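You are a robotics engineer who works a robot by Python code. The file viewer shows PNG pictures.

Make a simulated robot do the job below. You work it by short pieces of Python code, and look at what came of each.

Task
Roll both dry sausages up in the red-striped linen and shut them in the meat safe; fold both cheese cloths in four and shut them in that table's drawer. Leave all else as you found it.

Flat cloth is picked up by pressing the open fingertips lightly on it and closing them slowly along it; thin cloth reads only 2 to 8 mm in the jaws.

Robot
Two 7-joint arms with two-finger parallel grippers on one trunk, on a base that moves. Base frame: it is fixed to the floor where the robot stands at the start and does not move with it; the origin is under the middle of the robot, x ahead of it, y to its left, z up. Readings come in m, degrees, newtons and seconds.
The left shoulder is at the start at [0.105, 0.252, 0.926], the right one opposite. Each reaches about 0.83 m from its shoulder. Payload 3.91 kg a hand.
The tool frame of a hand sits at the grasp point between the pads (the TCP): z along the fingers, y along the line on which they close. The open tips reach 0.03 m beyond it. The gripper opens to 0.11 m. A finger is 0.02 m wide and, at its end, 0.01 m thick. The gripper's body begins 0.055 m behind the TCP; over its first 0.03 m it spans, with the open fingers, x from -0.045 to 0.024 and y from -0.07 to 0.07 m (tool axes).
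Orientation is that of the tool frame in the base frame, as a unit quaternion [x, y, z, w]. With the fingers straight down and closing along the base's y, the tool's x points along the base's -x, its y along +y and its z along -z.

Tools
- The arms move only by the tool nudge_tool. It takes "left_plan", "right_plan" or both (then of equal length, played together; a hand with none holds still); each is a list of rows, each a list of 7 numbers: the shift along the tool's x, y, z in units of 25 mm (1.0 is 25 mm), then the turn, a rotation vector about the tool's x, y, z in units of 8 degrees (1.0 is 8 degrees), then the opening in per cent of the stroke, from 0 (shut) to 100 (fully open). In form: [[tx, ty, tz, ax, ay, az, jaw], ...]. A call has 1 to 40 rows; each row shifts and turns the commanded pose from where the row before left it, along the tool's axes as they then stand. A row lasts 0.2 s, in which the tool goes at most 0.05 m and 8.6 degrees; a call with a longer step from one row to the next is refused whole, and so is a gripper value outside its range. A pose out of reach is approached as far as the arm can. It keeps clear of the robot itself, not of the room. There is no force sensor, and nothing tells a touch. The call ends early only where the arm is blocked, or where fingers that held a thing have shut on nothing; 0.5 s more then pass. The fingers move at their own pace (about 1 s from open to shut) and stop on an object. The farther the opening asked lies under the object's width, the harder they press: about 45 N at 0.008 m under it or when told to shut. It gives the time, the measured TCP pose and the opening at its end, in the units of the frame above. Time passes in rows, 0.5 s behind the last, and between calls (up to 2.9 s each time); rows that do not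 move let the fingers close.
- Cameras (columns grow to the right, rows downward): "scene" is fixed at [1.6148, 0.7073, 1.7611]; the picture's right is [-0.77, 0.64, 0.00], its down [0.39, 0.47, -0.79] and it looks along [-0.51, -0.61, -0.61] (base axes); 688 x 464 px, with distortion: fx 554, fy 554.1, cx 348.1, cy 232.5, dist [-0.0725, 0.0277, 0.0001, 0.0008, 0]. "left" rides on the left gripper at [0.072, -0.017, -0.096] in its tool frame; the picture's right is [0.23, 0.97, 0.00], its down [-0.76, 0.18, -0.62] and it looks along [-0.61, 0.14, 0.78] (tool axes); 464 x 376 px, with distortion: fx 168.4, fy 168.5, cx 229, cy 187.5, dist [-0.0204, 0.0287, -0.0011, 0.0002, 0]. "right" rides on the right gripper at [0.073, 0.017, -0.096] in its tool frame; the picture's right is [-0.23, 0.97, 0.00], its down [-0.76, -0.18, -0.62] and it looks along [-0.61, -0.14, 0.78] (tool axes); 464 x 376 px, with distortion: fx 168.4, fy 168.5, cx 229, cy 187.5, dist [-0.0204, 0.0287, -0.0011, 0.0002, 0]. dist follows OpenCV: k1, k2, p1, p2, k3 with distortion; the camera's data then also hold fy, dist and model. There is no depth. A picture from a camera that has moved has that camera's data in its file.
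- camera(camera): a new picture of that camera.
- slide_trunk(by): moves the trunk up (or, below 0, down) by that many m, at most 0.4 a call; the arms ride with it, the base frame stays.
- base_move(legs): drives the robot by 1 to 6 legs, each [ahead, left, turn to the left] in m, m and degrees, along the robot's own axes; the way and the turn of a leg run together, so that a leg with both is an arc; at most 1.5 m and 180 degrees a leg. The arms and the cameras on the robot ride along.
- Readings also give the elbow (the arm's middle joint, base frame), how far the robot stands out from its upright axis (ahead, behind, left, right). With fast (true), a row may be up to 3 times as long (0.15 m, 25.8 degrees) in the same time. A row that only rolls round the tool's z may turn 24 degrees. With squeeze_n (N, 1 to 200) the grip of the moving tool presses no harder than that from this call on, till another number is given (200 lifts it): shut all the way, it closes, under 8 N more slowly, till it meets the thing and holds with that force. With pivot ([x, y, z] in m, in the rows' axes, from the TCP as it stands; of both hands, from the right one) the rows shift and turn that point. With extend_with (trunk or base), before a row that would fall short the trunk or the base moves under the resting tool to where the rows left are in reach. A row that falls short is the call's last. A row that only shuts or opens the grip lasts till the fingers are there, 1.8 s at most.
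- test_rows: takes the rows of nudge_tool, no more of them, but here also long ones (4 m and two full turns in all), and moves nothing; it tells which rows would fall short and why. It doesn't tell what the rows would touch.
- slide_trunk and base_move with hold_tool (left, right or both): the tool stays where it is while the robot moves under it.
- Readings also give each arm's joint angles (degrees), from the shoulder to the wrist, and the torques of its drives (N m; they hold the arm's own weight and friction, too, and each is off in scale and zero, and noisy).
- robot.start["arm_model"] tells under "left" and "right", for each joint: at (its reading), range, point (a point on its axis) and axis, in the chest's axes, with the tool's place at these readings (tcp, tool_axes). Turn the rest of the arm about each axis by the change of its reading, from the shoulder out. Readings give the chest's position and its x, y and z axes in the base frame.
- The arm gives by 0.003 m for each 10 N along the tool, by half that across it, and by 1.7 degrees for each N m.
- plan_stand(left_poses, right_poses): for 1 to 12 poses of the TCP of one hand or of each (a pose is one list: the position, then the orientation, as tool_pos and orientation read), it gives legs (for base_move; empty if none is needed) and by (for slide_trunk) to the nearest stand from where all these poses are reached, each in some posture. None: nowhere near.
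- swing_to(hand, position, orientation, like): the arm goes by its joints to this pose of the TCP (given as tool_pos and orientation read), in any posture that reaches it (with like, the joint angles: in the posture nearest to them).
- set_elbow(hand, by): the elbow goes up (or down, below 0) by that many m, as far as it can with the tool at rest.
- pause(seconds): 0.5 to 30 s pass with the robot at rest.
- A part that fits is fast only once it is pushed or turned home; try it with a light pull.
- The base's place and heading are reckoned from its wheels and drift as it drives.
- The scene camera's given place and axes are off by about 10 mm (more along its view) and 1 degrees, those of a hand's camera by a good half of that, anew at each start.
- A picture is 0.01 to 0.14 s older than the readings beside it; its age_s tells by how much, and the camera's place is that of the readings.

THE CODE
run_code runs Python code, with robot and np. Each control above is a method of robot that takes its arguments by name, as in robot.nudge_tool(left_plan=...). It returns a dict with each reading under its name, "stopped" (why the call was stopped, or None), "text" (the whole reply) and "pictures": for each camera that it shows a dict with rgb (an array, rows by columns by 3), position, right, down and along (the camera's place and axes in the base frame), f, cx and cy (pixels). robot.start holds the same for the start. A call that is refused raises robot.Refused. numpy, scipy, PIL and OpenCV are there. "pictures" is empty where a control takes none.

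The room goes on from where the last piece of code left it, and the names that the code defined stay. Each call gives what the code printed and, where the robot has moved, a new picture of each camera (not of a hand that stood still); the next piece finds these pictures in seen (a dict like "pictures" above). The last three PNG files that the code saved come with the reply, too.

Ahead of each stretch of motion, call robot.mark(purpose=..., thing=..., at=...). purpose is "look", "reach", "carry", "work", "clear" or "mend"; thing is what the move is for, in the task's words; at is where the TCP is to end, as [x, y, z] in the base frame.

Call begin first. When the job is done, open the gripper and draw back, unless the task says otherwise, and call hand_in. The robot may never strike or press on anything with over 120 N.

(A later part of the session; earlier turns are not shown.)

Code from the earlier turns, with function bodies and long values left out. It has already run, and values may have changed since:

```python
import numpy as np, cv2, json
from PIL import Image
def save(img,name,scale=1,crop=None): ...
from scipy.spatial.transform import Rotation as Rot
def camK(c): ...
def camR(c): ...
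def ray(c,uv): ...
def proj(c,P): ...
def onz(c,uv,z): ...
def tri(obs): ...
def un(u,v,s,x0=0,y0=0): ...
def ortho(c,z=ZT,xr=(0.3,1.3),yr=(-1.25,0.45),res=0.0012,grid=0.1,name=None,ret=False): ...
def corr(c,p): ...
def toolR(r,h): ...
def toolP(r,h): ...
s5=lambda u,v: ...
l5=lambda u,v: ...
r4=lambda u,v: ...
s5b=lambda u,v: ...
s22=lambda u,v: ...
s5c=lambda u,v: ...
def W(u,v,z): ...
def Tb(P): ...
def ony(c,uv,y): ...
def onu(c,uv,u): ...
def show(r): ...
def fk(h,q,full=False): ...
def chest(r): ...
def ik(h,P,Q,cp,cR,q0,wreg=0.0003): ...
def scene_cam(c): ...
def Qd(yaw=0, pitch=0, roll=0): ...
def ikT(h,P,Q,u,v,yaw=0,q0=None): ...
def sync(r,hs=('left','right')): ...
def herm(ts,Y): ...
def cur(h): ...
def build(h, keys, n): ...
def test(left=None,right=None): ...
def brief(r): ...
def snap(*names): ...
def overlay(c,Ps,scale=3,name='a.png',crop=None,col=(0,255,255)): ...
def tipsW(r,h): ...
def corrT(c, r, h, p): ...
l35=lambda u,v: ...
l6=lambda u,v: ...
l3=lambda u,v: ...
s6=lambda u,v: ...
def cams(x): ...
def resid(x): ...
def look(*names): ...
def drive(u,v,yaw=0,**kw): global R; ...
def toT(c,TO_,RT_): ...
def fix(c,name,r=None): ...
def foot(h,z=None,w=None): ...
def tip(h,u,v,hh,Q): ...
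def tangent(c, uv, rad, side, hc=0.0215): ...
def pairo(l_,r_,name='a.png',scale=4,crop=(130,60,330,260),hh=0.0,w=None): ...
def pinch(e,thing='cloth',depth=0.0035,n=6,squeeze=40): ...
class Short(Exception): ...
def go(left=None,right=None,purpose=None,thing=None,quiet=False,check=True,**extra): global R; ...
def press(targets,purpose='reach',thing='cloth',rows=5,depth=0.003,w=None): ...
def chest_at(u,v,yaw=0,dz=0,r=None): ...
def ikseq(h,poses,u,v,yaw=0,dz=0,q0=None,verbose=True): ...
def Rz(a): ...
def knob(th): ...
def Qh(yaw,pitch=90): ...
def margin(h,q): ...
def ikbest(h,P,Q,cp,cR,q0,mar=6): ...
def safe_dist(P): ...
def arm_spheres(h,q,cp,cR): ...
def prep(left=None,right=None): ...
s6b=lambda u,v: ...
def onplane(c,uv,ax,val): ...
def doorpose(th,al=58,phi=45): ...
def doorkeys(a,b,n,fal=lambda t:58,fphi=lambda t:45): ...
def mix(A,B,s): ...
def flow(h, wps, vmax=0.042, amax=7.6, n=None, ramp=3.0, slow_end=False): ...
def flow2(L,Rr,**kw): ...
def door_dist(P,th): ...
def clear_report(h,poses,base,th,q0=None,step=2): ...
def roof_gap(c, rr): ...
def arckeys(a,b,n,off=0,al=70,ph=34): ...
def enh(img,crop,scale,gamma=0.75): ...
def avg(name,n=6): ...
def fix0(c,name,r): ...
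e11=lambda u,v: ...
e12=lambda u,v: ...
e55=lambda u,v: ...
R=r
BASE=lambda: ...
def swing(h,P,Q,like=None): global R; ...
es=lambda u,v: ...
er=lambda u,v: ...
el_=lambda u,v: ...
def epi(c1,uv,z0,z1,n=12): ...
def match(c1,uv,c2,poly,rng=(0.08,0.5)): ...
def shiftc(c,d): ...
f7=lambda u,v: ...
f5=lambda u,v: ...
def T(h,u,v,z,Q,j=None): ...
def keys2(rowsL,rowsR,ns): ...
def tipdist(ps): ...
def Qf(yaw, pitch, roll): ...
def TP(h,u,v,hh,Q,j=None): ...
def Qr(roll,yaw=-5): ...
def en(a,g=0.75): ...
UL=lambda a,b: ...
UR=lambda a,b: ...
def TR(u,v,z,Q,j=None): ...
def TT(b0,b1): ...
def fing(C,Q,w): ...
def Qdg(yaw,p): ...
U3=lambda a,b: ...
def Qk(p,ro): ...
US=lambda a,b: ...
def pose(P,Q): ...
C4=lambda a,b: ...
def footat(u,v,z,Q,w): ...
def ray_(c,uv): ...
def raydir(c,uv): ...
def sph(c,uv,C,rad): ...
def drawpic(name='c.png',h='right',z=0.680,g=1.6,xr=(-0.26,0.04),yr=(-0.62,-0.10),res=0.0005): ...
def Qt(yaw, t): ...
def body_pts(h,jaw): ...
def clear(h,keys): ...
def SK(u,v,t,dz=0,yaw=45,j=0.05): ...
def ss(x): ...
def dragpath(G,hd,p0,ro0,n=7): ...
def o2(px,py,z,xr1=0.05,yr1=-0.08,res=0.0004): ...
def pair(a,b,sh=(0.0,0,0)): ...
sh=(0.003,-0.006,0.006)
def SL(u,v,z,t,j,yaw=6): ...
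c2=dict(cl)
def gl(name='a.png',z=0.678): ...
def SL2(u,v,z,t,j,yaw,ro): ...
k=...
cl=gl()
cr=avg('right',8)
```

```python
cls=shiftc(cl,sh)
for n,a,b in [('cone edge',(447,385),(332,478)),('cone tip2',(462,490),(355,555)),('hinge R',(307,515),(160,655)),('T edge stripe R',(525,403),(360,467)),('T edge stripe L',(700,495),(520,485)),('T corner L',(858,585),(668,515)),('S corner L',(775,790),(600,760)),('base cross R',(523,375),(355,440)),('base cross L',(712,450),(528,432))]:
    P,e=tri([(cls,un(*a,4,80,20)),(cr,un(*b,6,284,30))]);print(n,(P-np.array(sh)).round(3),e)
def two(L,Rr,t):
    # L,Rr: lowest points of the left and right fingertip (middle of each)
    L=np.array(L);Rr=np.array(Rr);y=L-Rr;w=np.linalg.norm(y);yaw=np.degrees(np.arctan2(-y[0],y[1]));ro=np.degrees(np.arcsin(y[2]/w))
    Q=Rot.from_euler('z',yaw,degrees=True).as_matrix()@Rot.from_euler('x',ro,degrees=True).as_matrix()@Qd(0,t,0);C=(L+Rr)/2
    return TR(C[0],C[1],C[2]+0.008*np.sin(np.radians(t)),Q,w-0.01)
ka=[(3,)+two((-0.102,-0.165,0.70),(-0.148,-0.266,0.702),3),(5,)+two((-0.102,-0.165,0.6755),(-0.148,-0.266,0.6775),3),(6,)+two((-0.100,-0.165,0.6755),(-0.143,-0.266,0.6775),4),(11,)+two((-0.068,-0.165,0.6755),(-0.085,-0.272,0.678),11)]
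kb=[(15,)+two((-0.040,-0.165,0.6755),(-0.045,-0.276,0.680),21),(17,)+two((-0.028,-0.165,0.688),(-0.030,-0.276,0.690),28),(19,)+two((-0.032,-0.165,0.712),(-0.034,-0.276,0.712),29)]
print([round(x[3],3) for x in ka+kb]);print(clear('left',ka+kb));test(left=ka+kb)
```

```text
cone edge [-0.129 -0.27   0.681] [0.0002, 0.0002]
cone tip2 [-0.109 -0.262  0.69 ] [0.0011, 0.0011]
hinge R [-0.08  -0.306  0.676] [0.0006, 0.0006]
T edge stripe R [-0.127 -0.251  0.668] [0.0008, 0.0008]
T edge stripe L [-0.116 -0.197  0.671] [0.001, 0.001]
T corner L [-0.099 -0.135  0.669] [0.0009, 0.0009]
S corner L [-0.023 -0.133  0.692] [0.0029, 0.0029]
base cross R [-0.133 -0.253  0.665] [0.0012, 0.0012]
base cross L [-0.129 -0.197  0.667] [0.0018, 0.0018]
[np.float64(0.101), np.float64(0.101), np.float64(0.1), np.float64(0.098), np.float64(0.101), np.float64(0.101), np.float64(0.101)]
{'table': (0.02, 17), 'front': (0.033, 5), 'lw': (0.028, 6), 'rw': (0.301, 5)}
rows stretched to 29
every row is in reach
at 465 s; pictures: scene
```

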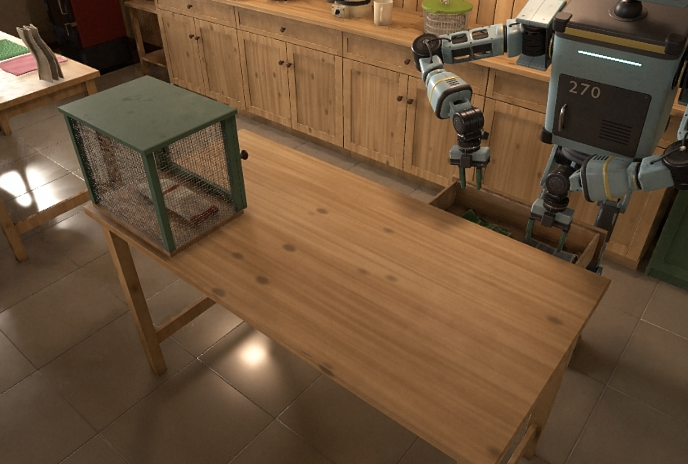

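```python
ka=[(5,)+two((-0.096,-0.165,0.695),(-0.148,-0.268,0.697),3),(7,)+two((-0.096,-0.165,0.6755),(-0.148,-0.268,0.677),3),(8,)+two((-0.094,-0.165,0.6755),(-0.143,-0.268,0.677),4),(13,)+two((-0.064,-0.165,0.6755),(-0.085,-0.273,0.6775),11)]
print([round(x[3],3) for x in ka],clear('left',ka))
r=go(left=ka,purpose='mend',thing='grey cheese cloth')
cl=gl();cr=avg('right',8);Image.fromarray(enh(cr['rgb'],(284,30,464,200),6,0.7)).save('c.png')
Image.fromarray(enh(cl['rgb'],(80,60,380,250),4,0.7)).save('b.png')
```

```text
[np.float64(0.105), np.float64(0.105), np.float64(0.104), np.float64(0.1)] {'table': (0.026, 13), 'front': (0.036, 7), 'lw': (0.027, 8), 'rw': (0.297, 7)}
stopped: None t 468.0
left [-0.0799 -0.2168  0.7084] err [0.0001 0.0006 0.0009] 0.2 jaw 0.099 q [81.4, 9.1, -117.8, 81.5, -126.4, 53.9, -98.5] tq [19.8, -0.79, 7.61, 1.56, -0.43, -0.05, -0.06] elbow [-0.16  0.04  1.07]
right [-0.1294 -0.4952  0.8591] err [ 0.0006 -0.     -0.0004] 0.3 jaw 0.0384 q [84.3, 62.7, -97.7, 119.9, -107.9, 63.3, -129.9] tq [15.06, 3.33, 10.26, 3.05, 0.2, -0.18, -0.01] elbow [-0.29 -0.77  1.15]
base [-0.487  -0.2372] 0.3 trunk [-0.476, 0.039]
at 468 s; pictures: scene, left, a.png, c.png, b.png
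```

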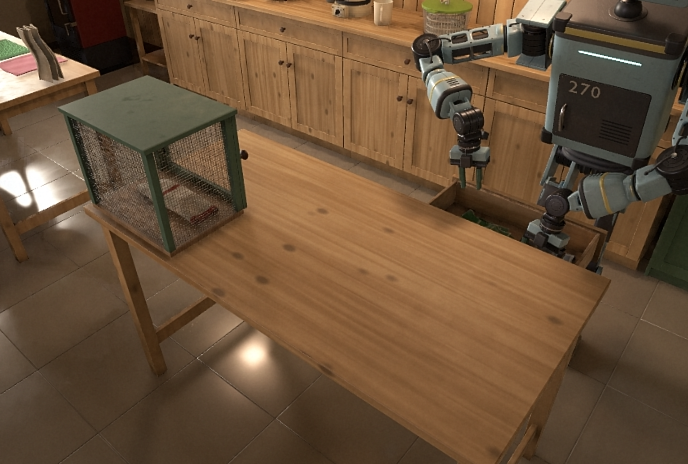

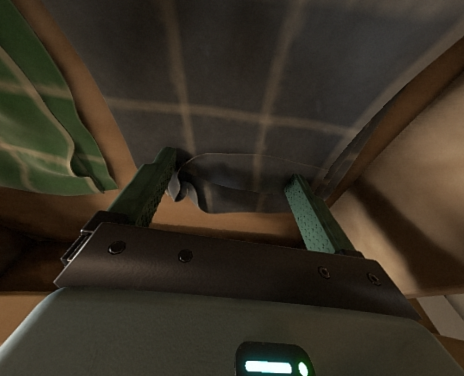

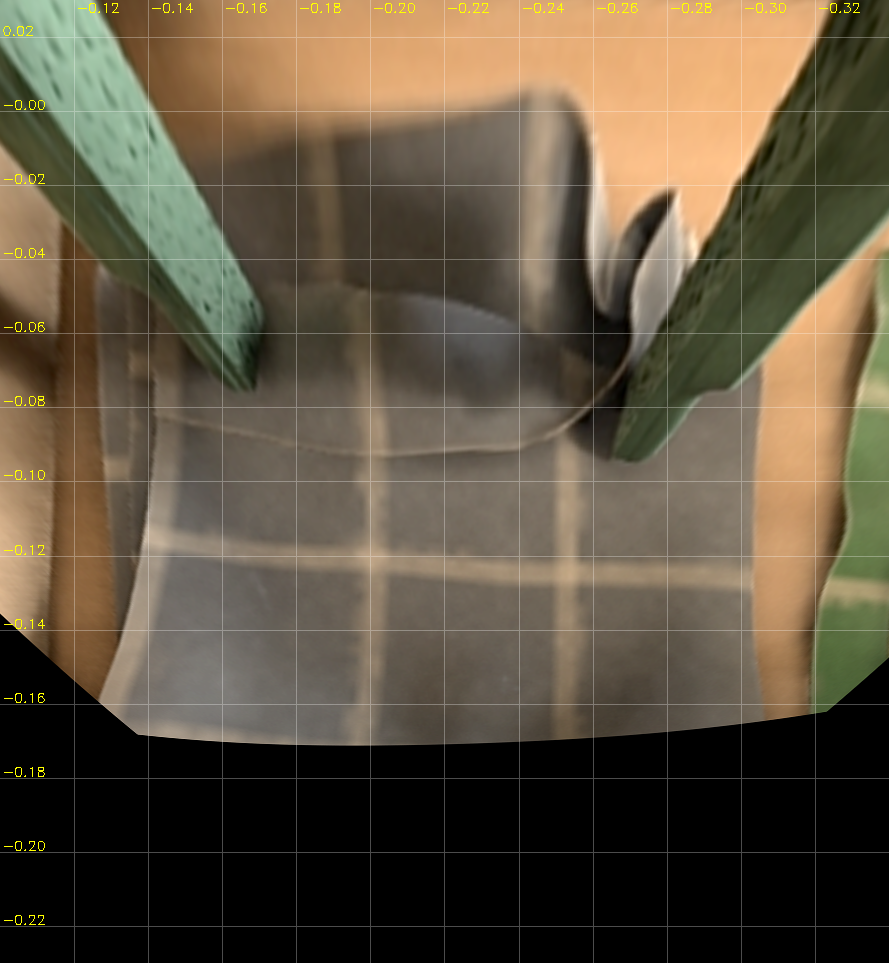

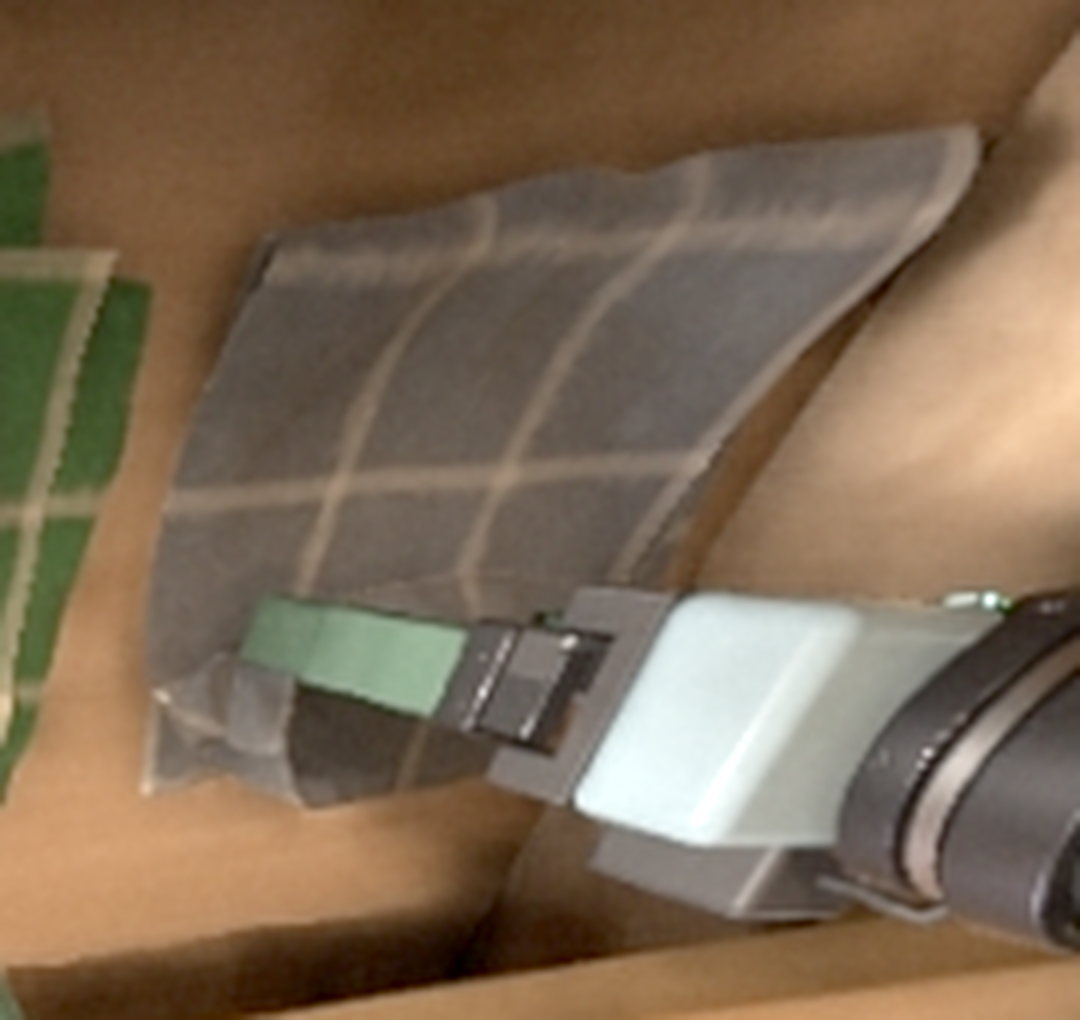

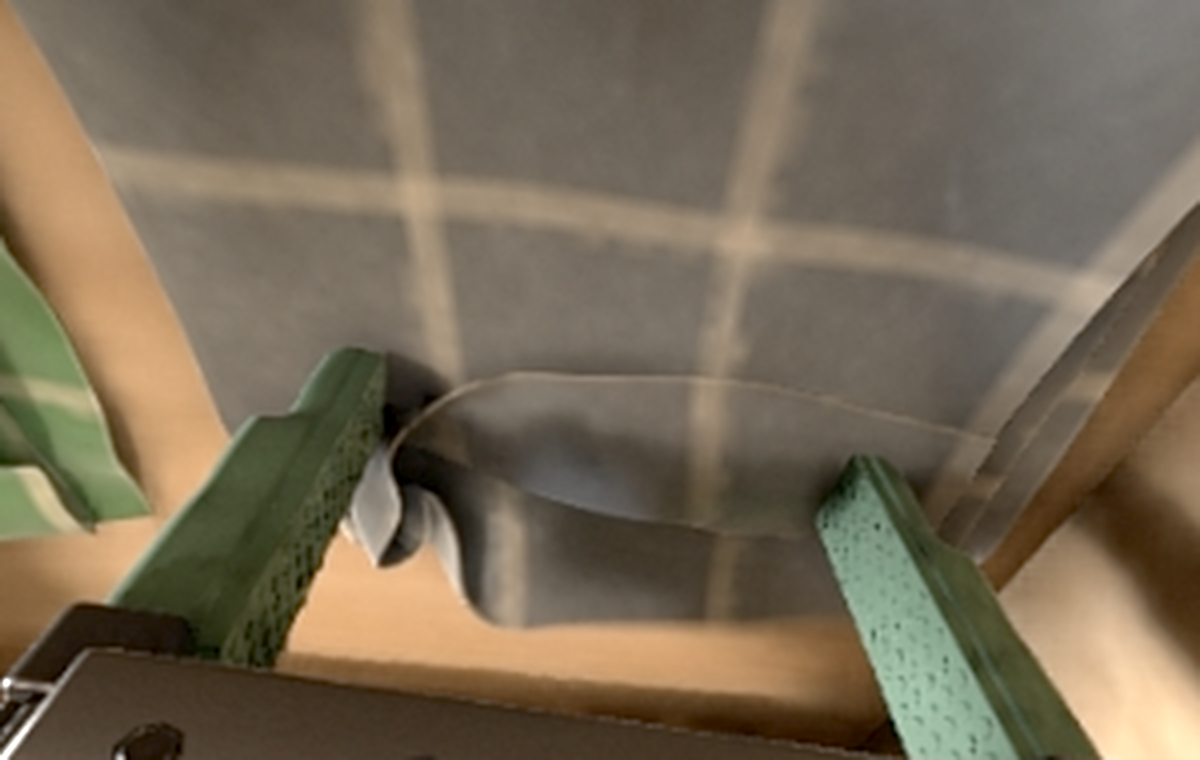

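```python
kb=[(2,)+two((-0.054,-0.165,0.6765),(-0.070,-0.275,0.678),15),(4,)+two((-0.044,-0.167,0.686),(-0.054,-0.276,0.679),20),(6,)+two((-0.036,-0.169,0.698),(-0.042,-0.276,0.682),24)]
print([round(x[3],3) for x in kb],clear('left',kb))
r=go(left=kb,purpose='mend',thing='grey cheese cloth')
cl=gl();cr=avg('right',8);Image.fromarray(enh(cr['rgb'],(284,30,464,200),6,0.7)).save('c.png')
Image.fromarray(enh(cl['rgb'],(80,60,380,250),4,0.7)).save('b.png')
```

```text
[np.float64(0.101), np.float64(0.1), np.float64(0.098)] {'table': (0.022, 6), 'front': (0.046, 2), 'lw': (0.033, 2), 'rw': (0.29, 6)}
stopped: None t 469.9
left [-0.0513 -0.2251  0.7207] err [0.0001 0.0008 0.0003] 0.3 jaw 0.096 q [81.1, 2.5, -119.7, 78.3, -139.5, 66.5, -83.0] tq [20.39, -2.12, 7.48, 0.96, -0.58, 0.28, -0.12] elbow [-0.16  0.    1.07]
right [-0.1295 -0.4952  0.8591] err [ 0.0005  0.     -0.0004] 0.3 jaw 0.0384 q [84.3, 62.6, -97.7, 119.9, -107.9, 63.3, -129.9] tq [15.0, 3.32, 10.15, 3.15, 0.2, -0.15, -0.01] elbow [-0.29 -0.77  1.15]
base [-0.487  -0.2372] 0.3 trunk [-0.476, 0.039]
at 470 s; pictures: scene, left, a.png, c.png, b.png
```

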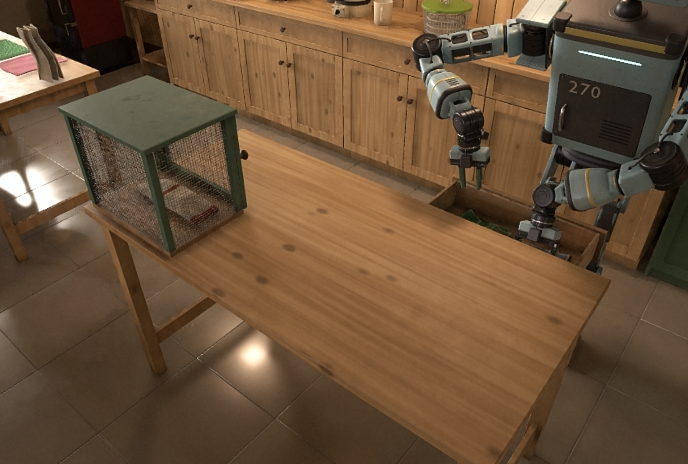

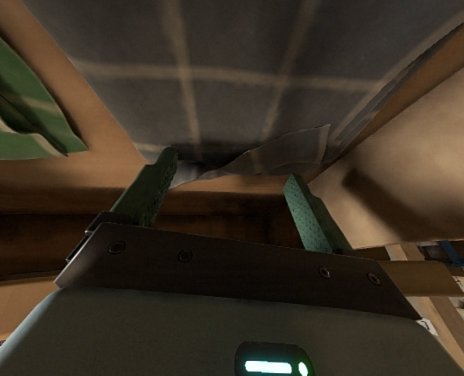

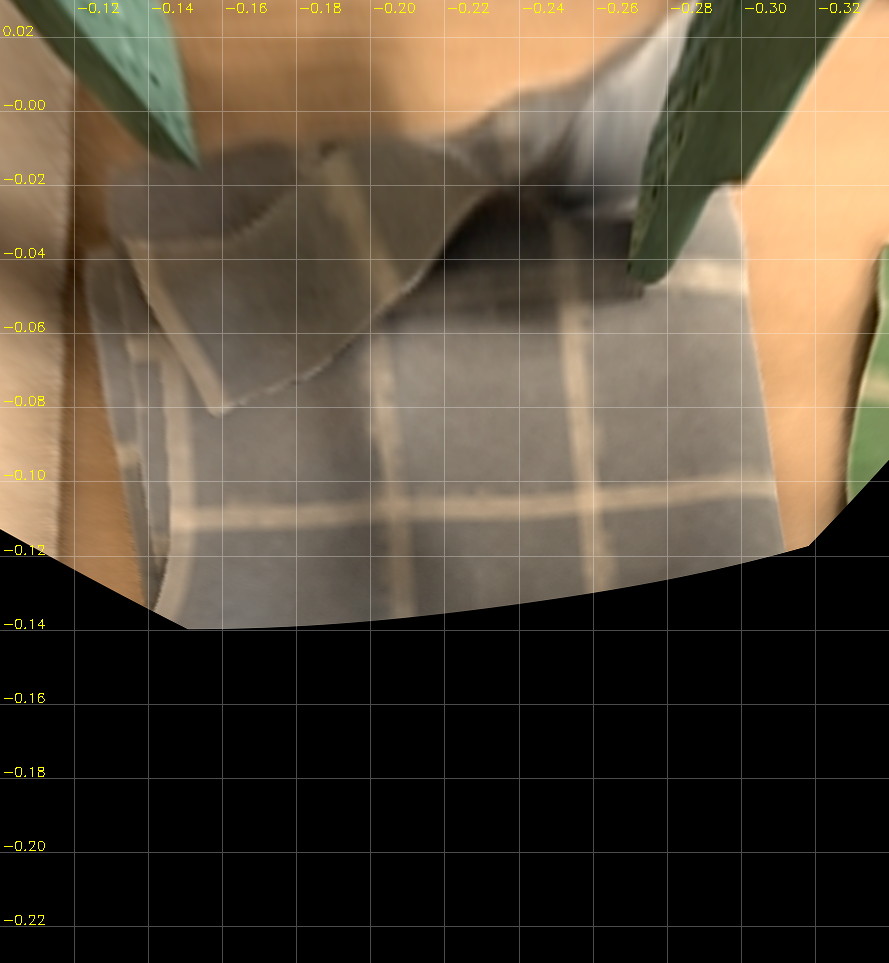

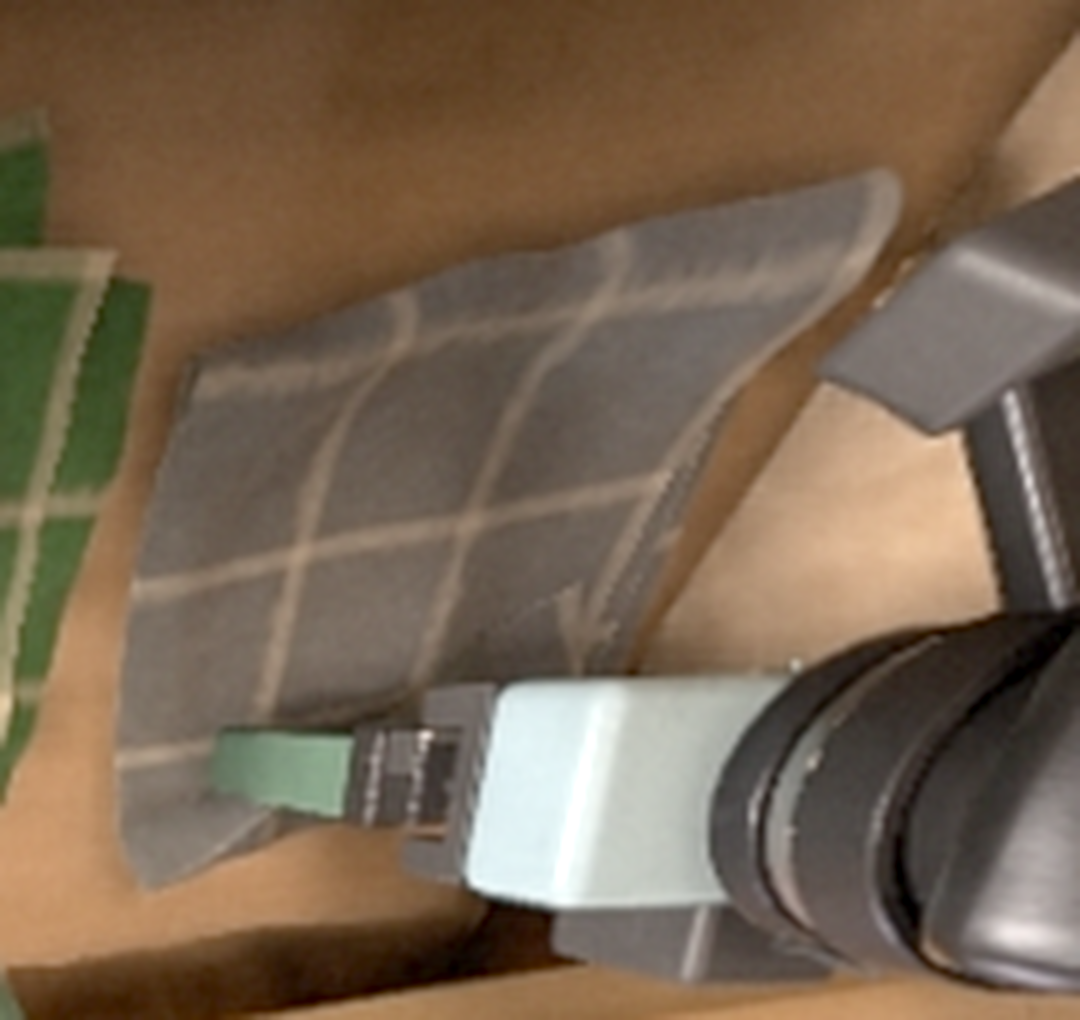

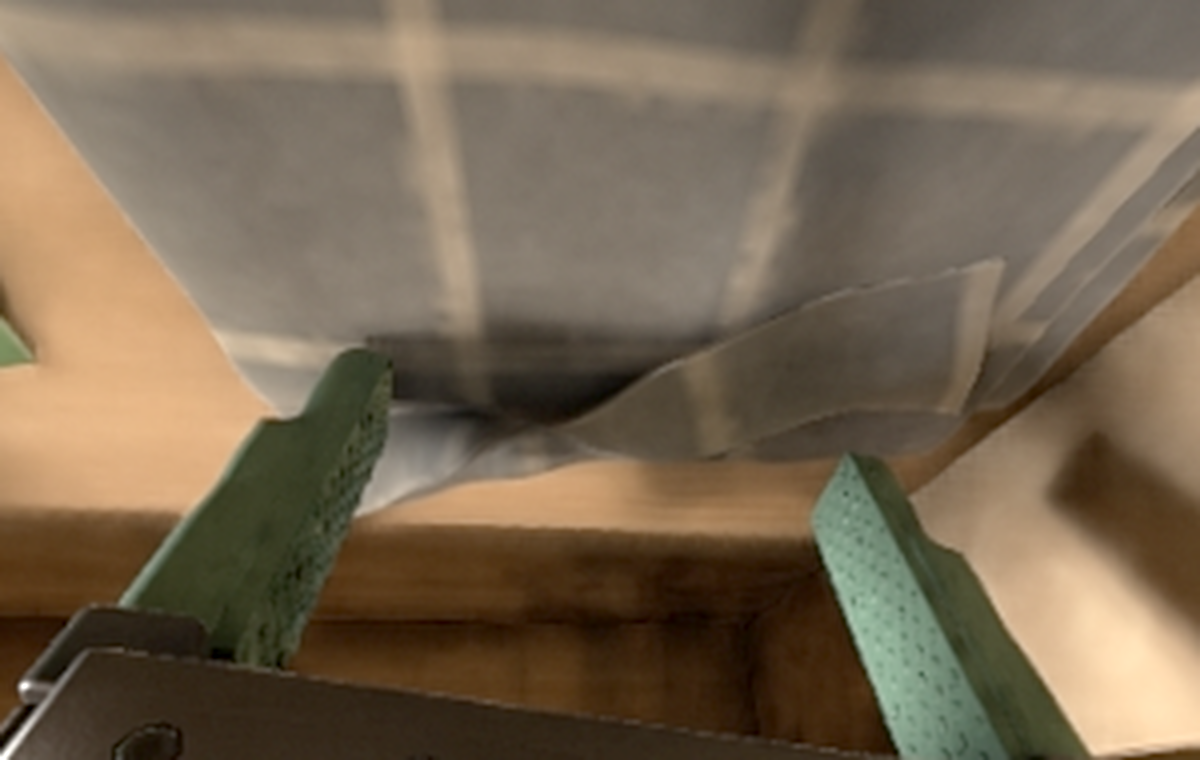

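```python
clA=cl
kc=[(2,)+two((-0.045,-0.172,0.718),(-0.052,-0.276,0.704),23),(7,)+two((-0.088,-0.224,0.705),(-0.088,-0.312,0.713),6)]
print([round(x[3],3) for x in kc],clear('left',kc));test(left=kc)
r=go(left=kc,purpose='mend',thing='grey cheese cloth')
cl=gl();cr=avg('right',8)
Image.fromarray(enh(cl['rgb'],(130,20,430,250),4,0.7)).save('b.png')
```

```text
[np.float64(0.095), np.float64(0.078)] {'table': (0.032, 2), 'front': (0.051, 2), 'lw': (0.05, 2), 'rw': (0.273, 7)}
every row is in reach
stopped: None t 471.9
left [-0.0912 -0.266   0.7399] err [-0.0001 -0.0007  0.0004] 0.3 jaw 0.078 q [80.4, 5.6, -110.4, 80.8, -120.5, 59.8, -91.7] tq [19.71, -1.76, 8.3, 1.38, -0.24, 0.02, -0.09] elbow [-0.16  0.02  1.07]
right [-0.1295 -0.4952  0.8591] err [ 0.0005  0.     -0.0004] 0.3 jaw 0.0384 q [84.3, 62.7, -97.7, 119.9, -107.9, 63.3, -129.9] tq [15.07, 3.08, 10.1, 2.96, 0.16, -0.11, -0.01] elbow [-0.29 -0.77  1.15]
base [-0.487  -0.2372] 0.3 trunk [-0.476, 0.039]
at 472 s; pictures: scene, left, a.png, b.png
```

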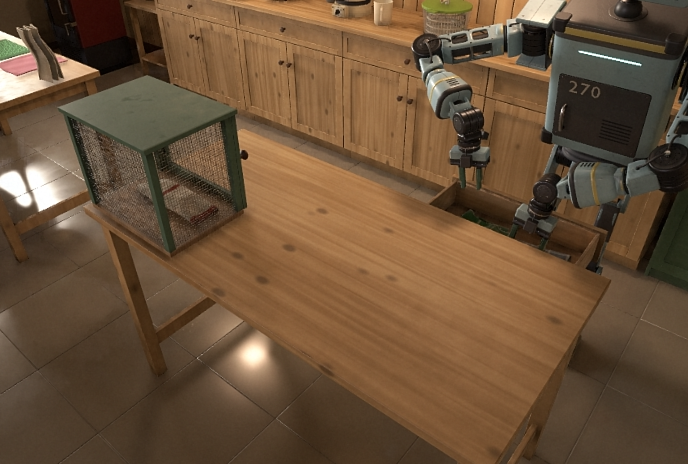

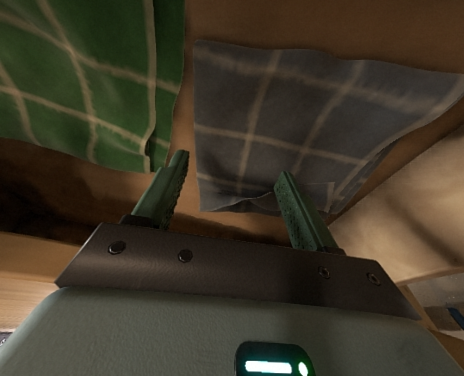

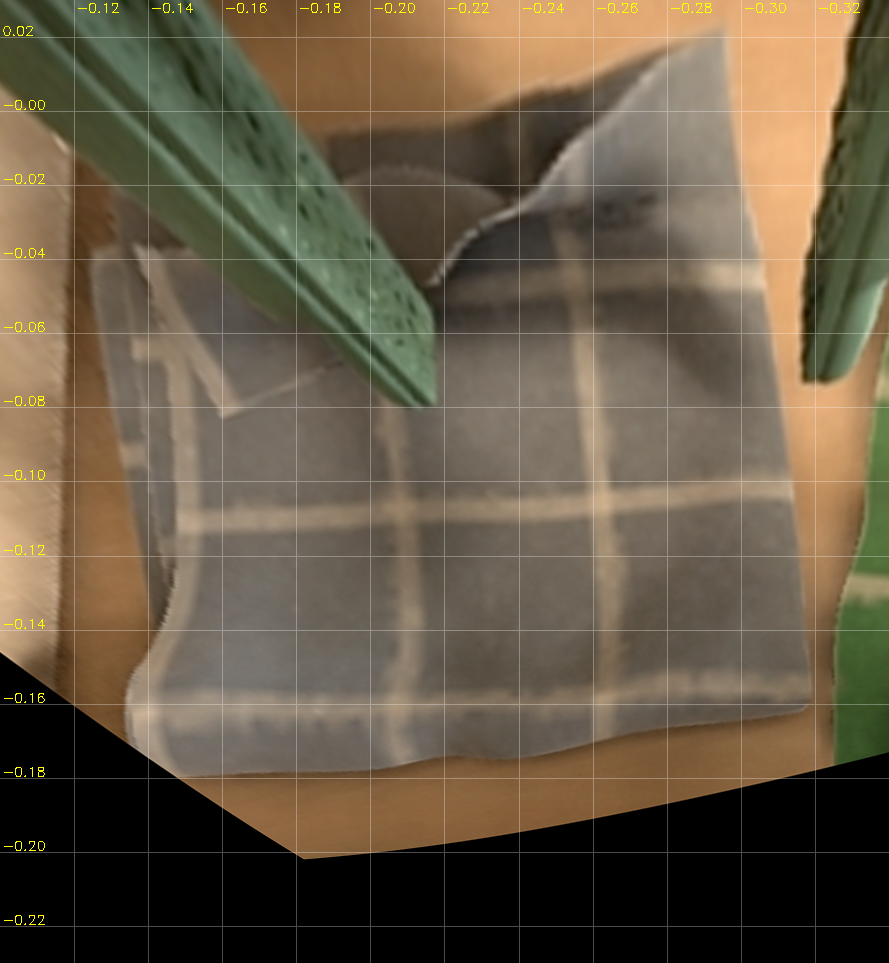

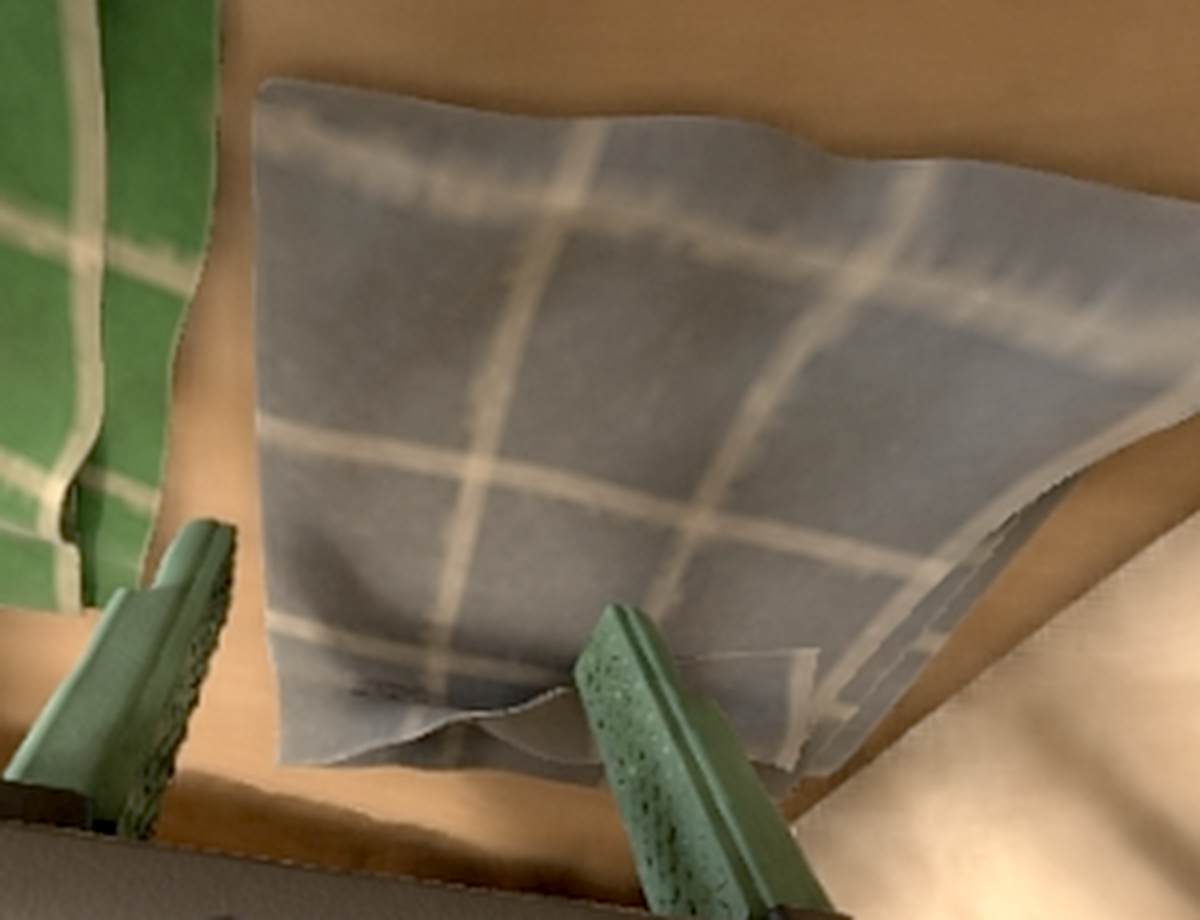

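```python
def lf(u,v,z,t): return two((u,v,z),(u+0.002,v-0.075,z+0.007),t)
kd=[(2,)+lf(-0.086,-0.226,0.684,6),(3,)+lf(-0.083,-0.225,0.6772,7),(5,)+lf(-0.067,-0.213,0.6772,10),(8,)+lf(-0.053,-0.180,0.6775,16),(11,)+lf(-0.030,-0.158,0.682,25),(12,)+lf(-0.022,-0.154,0.690,28),(14,)+lf(-0.028,-0.156,0.712,28),(19,)+lf(-0.115,-0.175,0.745,5)]
print(clear('left',kd));test(left=kd)
r=go(left=kd,purpose='mend',thing='grey cheese cloth')
cl=gl();cr=avg('right',8);Image.fromarray(enh(cr['rgb'],(284,30,464,200),6,0.7)).save('c.png')
Image.fromarray(enh(cl['rgb'],(90,20,390,250),4,0.7)).save('b.png')
```

```text
{'table': (0.012, 12), 'front': (0.053, 3), 'lw': (0.018, 12), 'rw': (0.282, 2)}
every row is in reach
stopped: None t 476.1
left [-0.1169 -0.2106  0.7798] err [-0.0003 -0.0008  0.0008] 0.2 jaw 0.065 q [84.6, 17.1, -110.2, 98.8, -121.8, 63.6, -86.0] tq [19.12, -0.71, 9.13, 1.85, -0.14, -0.02, -0.1] elbow [-0.16  0.09  1.09]
right [-0.1295 -0.4952  0.8591] err [ 0.0005  0.     -0.0004] 0.3 jaw 0.0384 q [84.3, 62.6, -97.7, 119.8, -107.9, 63.3, -129.9] tq [15.25, 3.24, 10.24, 3.13, 0.17, -0.12, 0.01] elbow [-0.29 -0.77  1.15]
base [-0.487  -0.2372] 0.3 trunk [-0.476, 0.039]
at 476 s; pictures: scene, left, a.png, c.png, b.png
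```

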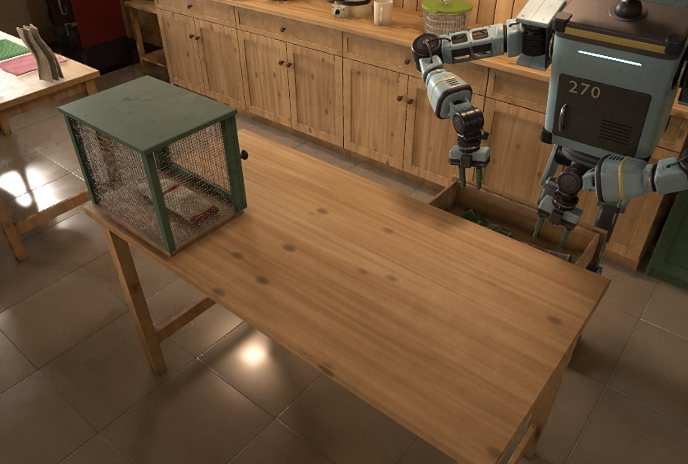

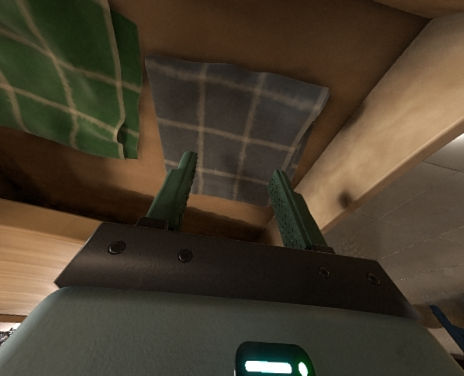

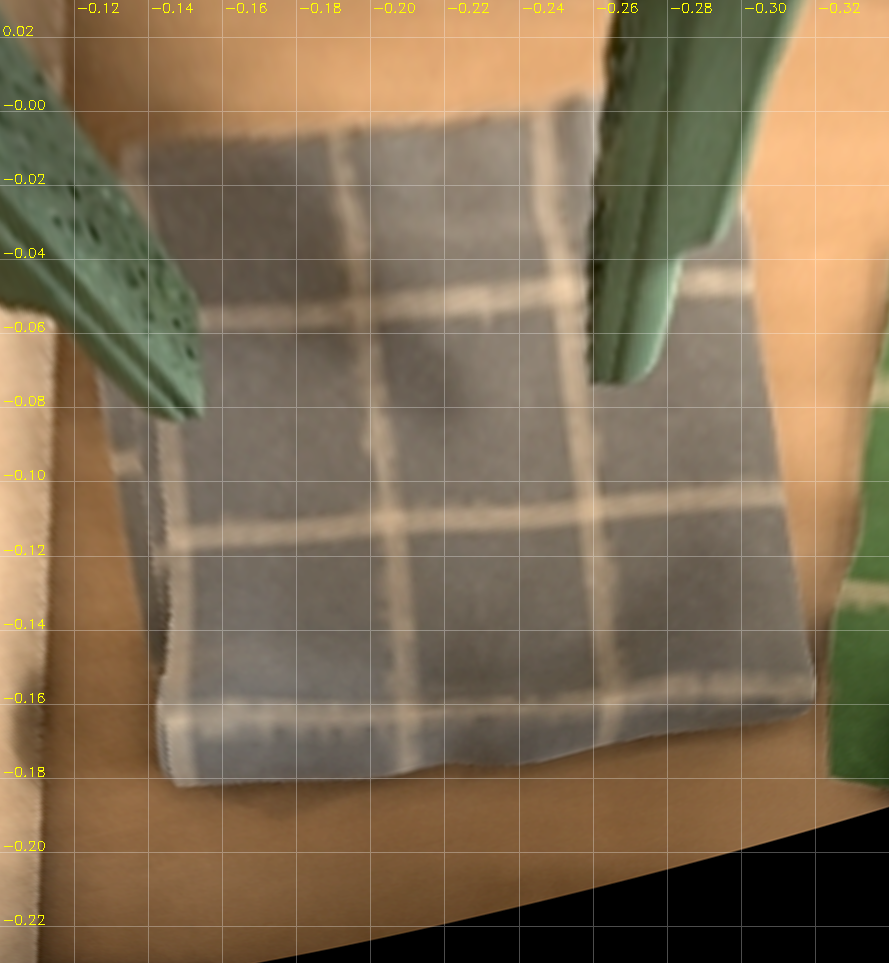

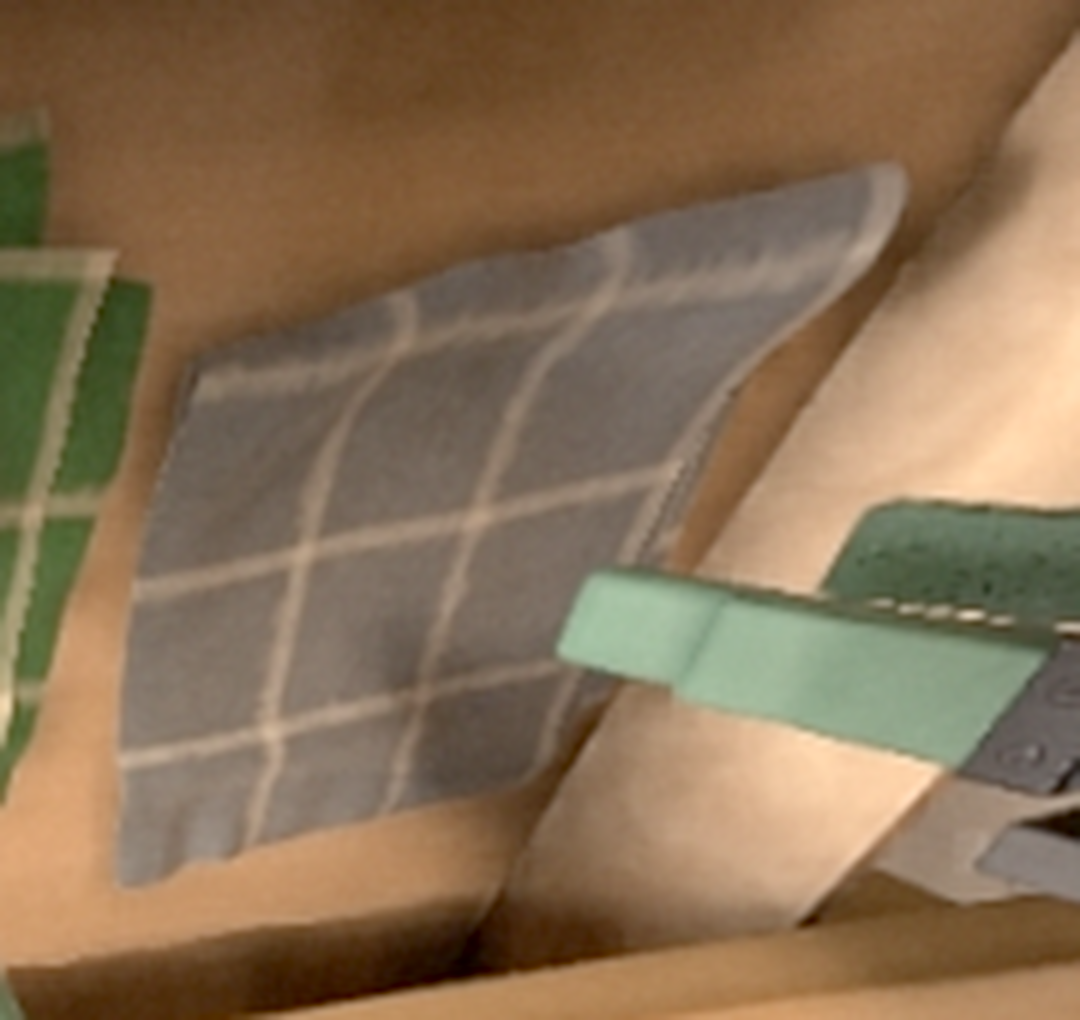

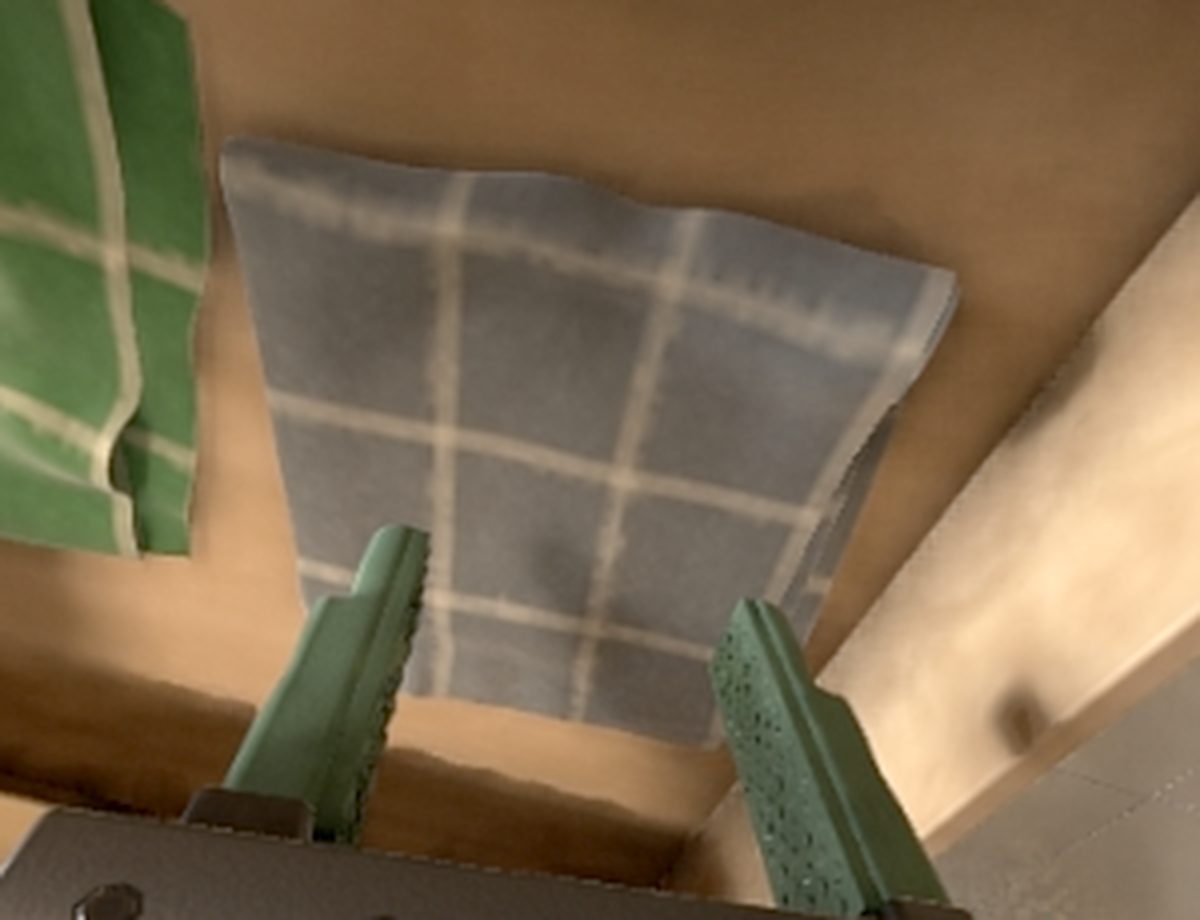

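```python
def PU(uf,v,z,p,ro,j=0.0):
    Q=Qd(0,p,ro);return TR(uf-0.009*np.cos(np.radians(p)),v,z,Q,j)
kl=flow('left',[TR(-0.12,-0.19,0.82,Qd(0,3,0),0.08),TR(-0.13,-0.02,0.92,Qd(0,5,0),0.10)])
for v,p0,ro in ((-0.45,20,20),(-0.48,20,15),(-0.50,15,10),(-0.53,20,5),(-0.53,10,5)):
    kr=flow('right',[TR(-0.24,v,0.82,Qd(3,p0*0.6,ro),0.01),PU(-0.287,v,0.785,p0,ro),PU(-0.285,v,0.735,p0,ro),PU(-0.13,v,0.73,30,ro),PU(0.008,v,0.725,34,ro)])
    print(v,p0,ro,len(kr));test(left=kl,right=kr)
print(R.keys())
```

```text
-0.45 20 20 15
right hand would fall short: row 5 (row 5: joint 4 at its end (1 is at the shoulder); short by 0.02 m and 3.0 degrees; another posture of the arm reaches the last pose; with extend_with the robot looks for a place from which the rows are in reach)
-0.48 20 15 15
right hand would fall short: row 5 (row 5: joint 4 at its end (1 is at the shoulder); short by 0.029 m and 4.0 degrees; another posture of the arm reaches the last pose; with extend_with the robot looks for a place from which the rows are in reach)
-0.5 15 10 15
right hand would fall short: row 5 (row 5: joint 4 at its end (1 is at the shoulder); short by 0.021 m and 2.0 degrees; another posture of the arm reaches the last pose; with extend_with the robot looks for a place from which the rows are in reach)
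-0.53 20 5 15
right hand would fall short: row 5 (row 5: joint 4 at its end (1 is at the shoulder); short by 0.03 m and 4.0 degrees; another posture of the arm reaches the last pose; with extend_with the robot looks for a place from which the rows are in reach)
-0.53 10 5 15
every row is in reach
dict_keys(['stopped', 'text', 'clock', 'left_tool_pos', 'left_orientation', 'left_gripper_width', 'left_joint angles', 'left_joint torques', 'left_elbow', 'right_tool_pos', 'right_orientation', 'right_gripper_width', 'right_joint angles', 'right_joint torques', 'right_elbow', "left joints allow a turn about the tool's z of", 'trunk travel left (down, up)', 'robot x, y, heading', 'stands out', 'chest position', 'chest axes', 'pictures'])
at 476 s; pictures: scene
```

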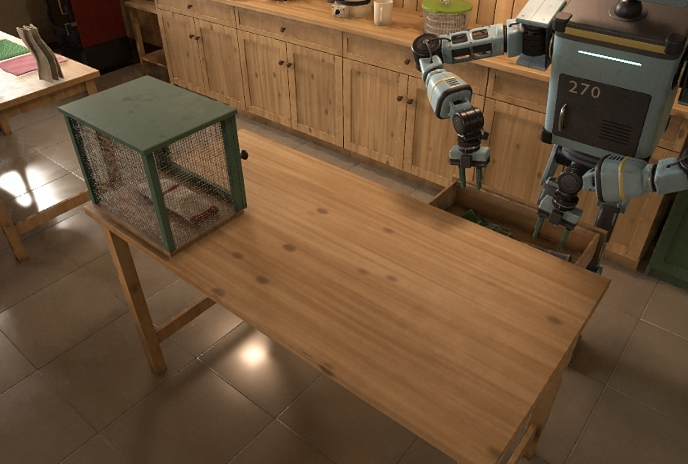

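```python
def pushkeys(v,p0,ro,uend):
    return flow('right',[TR(-0.235,v,0.815,Qd(3,p0*0.6,ro),0.01),PU(-0.284,v,0.785,p0,ro),PU(-0.284,v,0.738,p0,ro),PU(-0.262,v,0.735,p0+2,ro),PU(-0.13,v,0.73,22,ro),PU(uend,v,0.725,33,ro)],vmax=0.03,slow_end=True)
for v,p0,ro in ((-0.42,3,12),(-0.45,3,8),(-0.45,0,12),(-0.48,3,5)):
    kr=pushkeys(v,p0,ro,0.008);print(v,p0,ro,len(kr));test(left=kl,right=kr)
print(R['stands out'],Tb(R['chest position']))
print(clear('left',kl))
cr=avg('right',6);save((np.clip(cr['rgb']/255.*1.3,0,1)**0.8*255).astype(np.uint8),'a.png',2.5)
cs=avg('scene',6);Image.fromarray(enh(cs['rgb'],(410,140,688,330),4,0.8)).save('b.png')
```

```text
-0.42 3 12 22
every row is in reach
-0.45 3 8 21
every row is in reach
-0.45 0 12 21
every row is in reach
-0.48 3 5 21
every row is in reach
[0.42, 0.28, 0.39, 0.6] [-0.4777 -0.2369  1.2274]
{'table': (0.083, 1), 'front': (0.108, 1), 'lw': (0.048, 2), 'rw': (0.336, 1)}
at 476 s; pictures: scene, a.png, b.png
```

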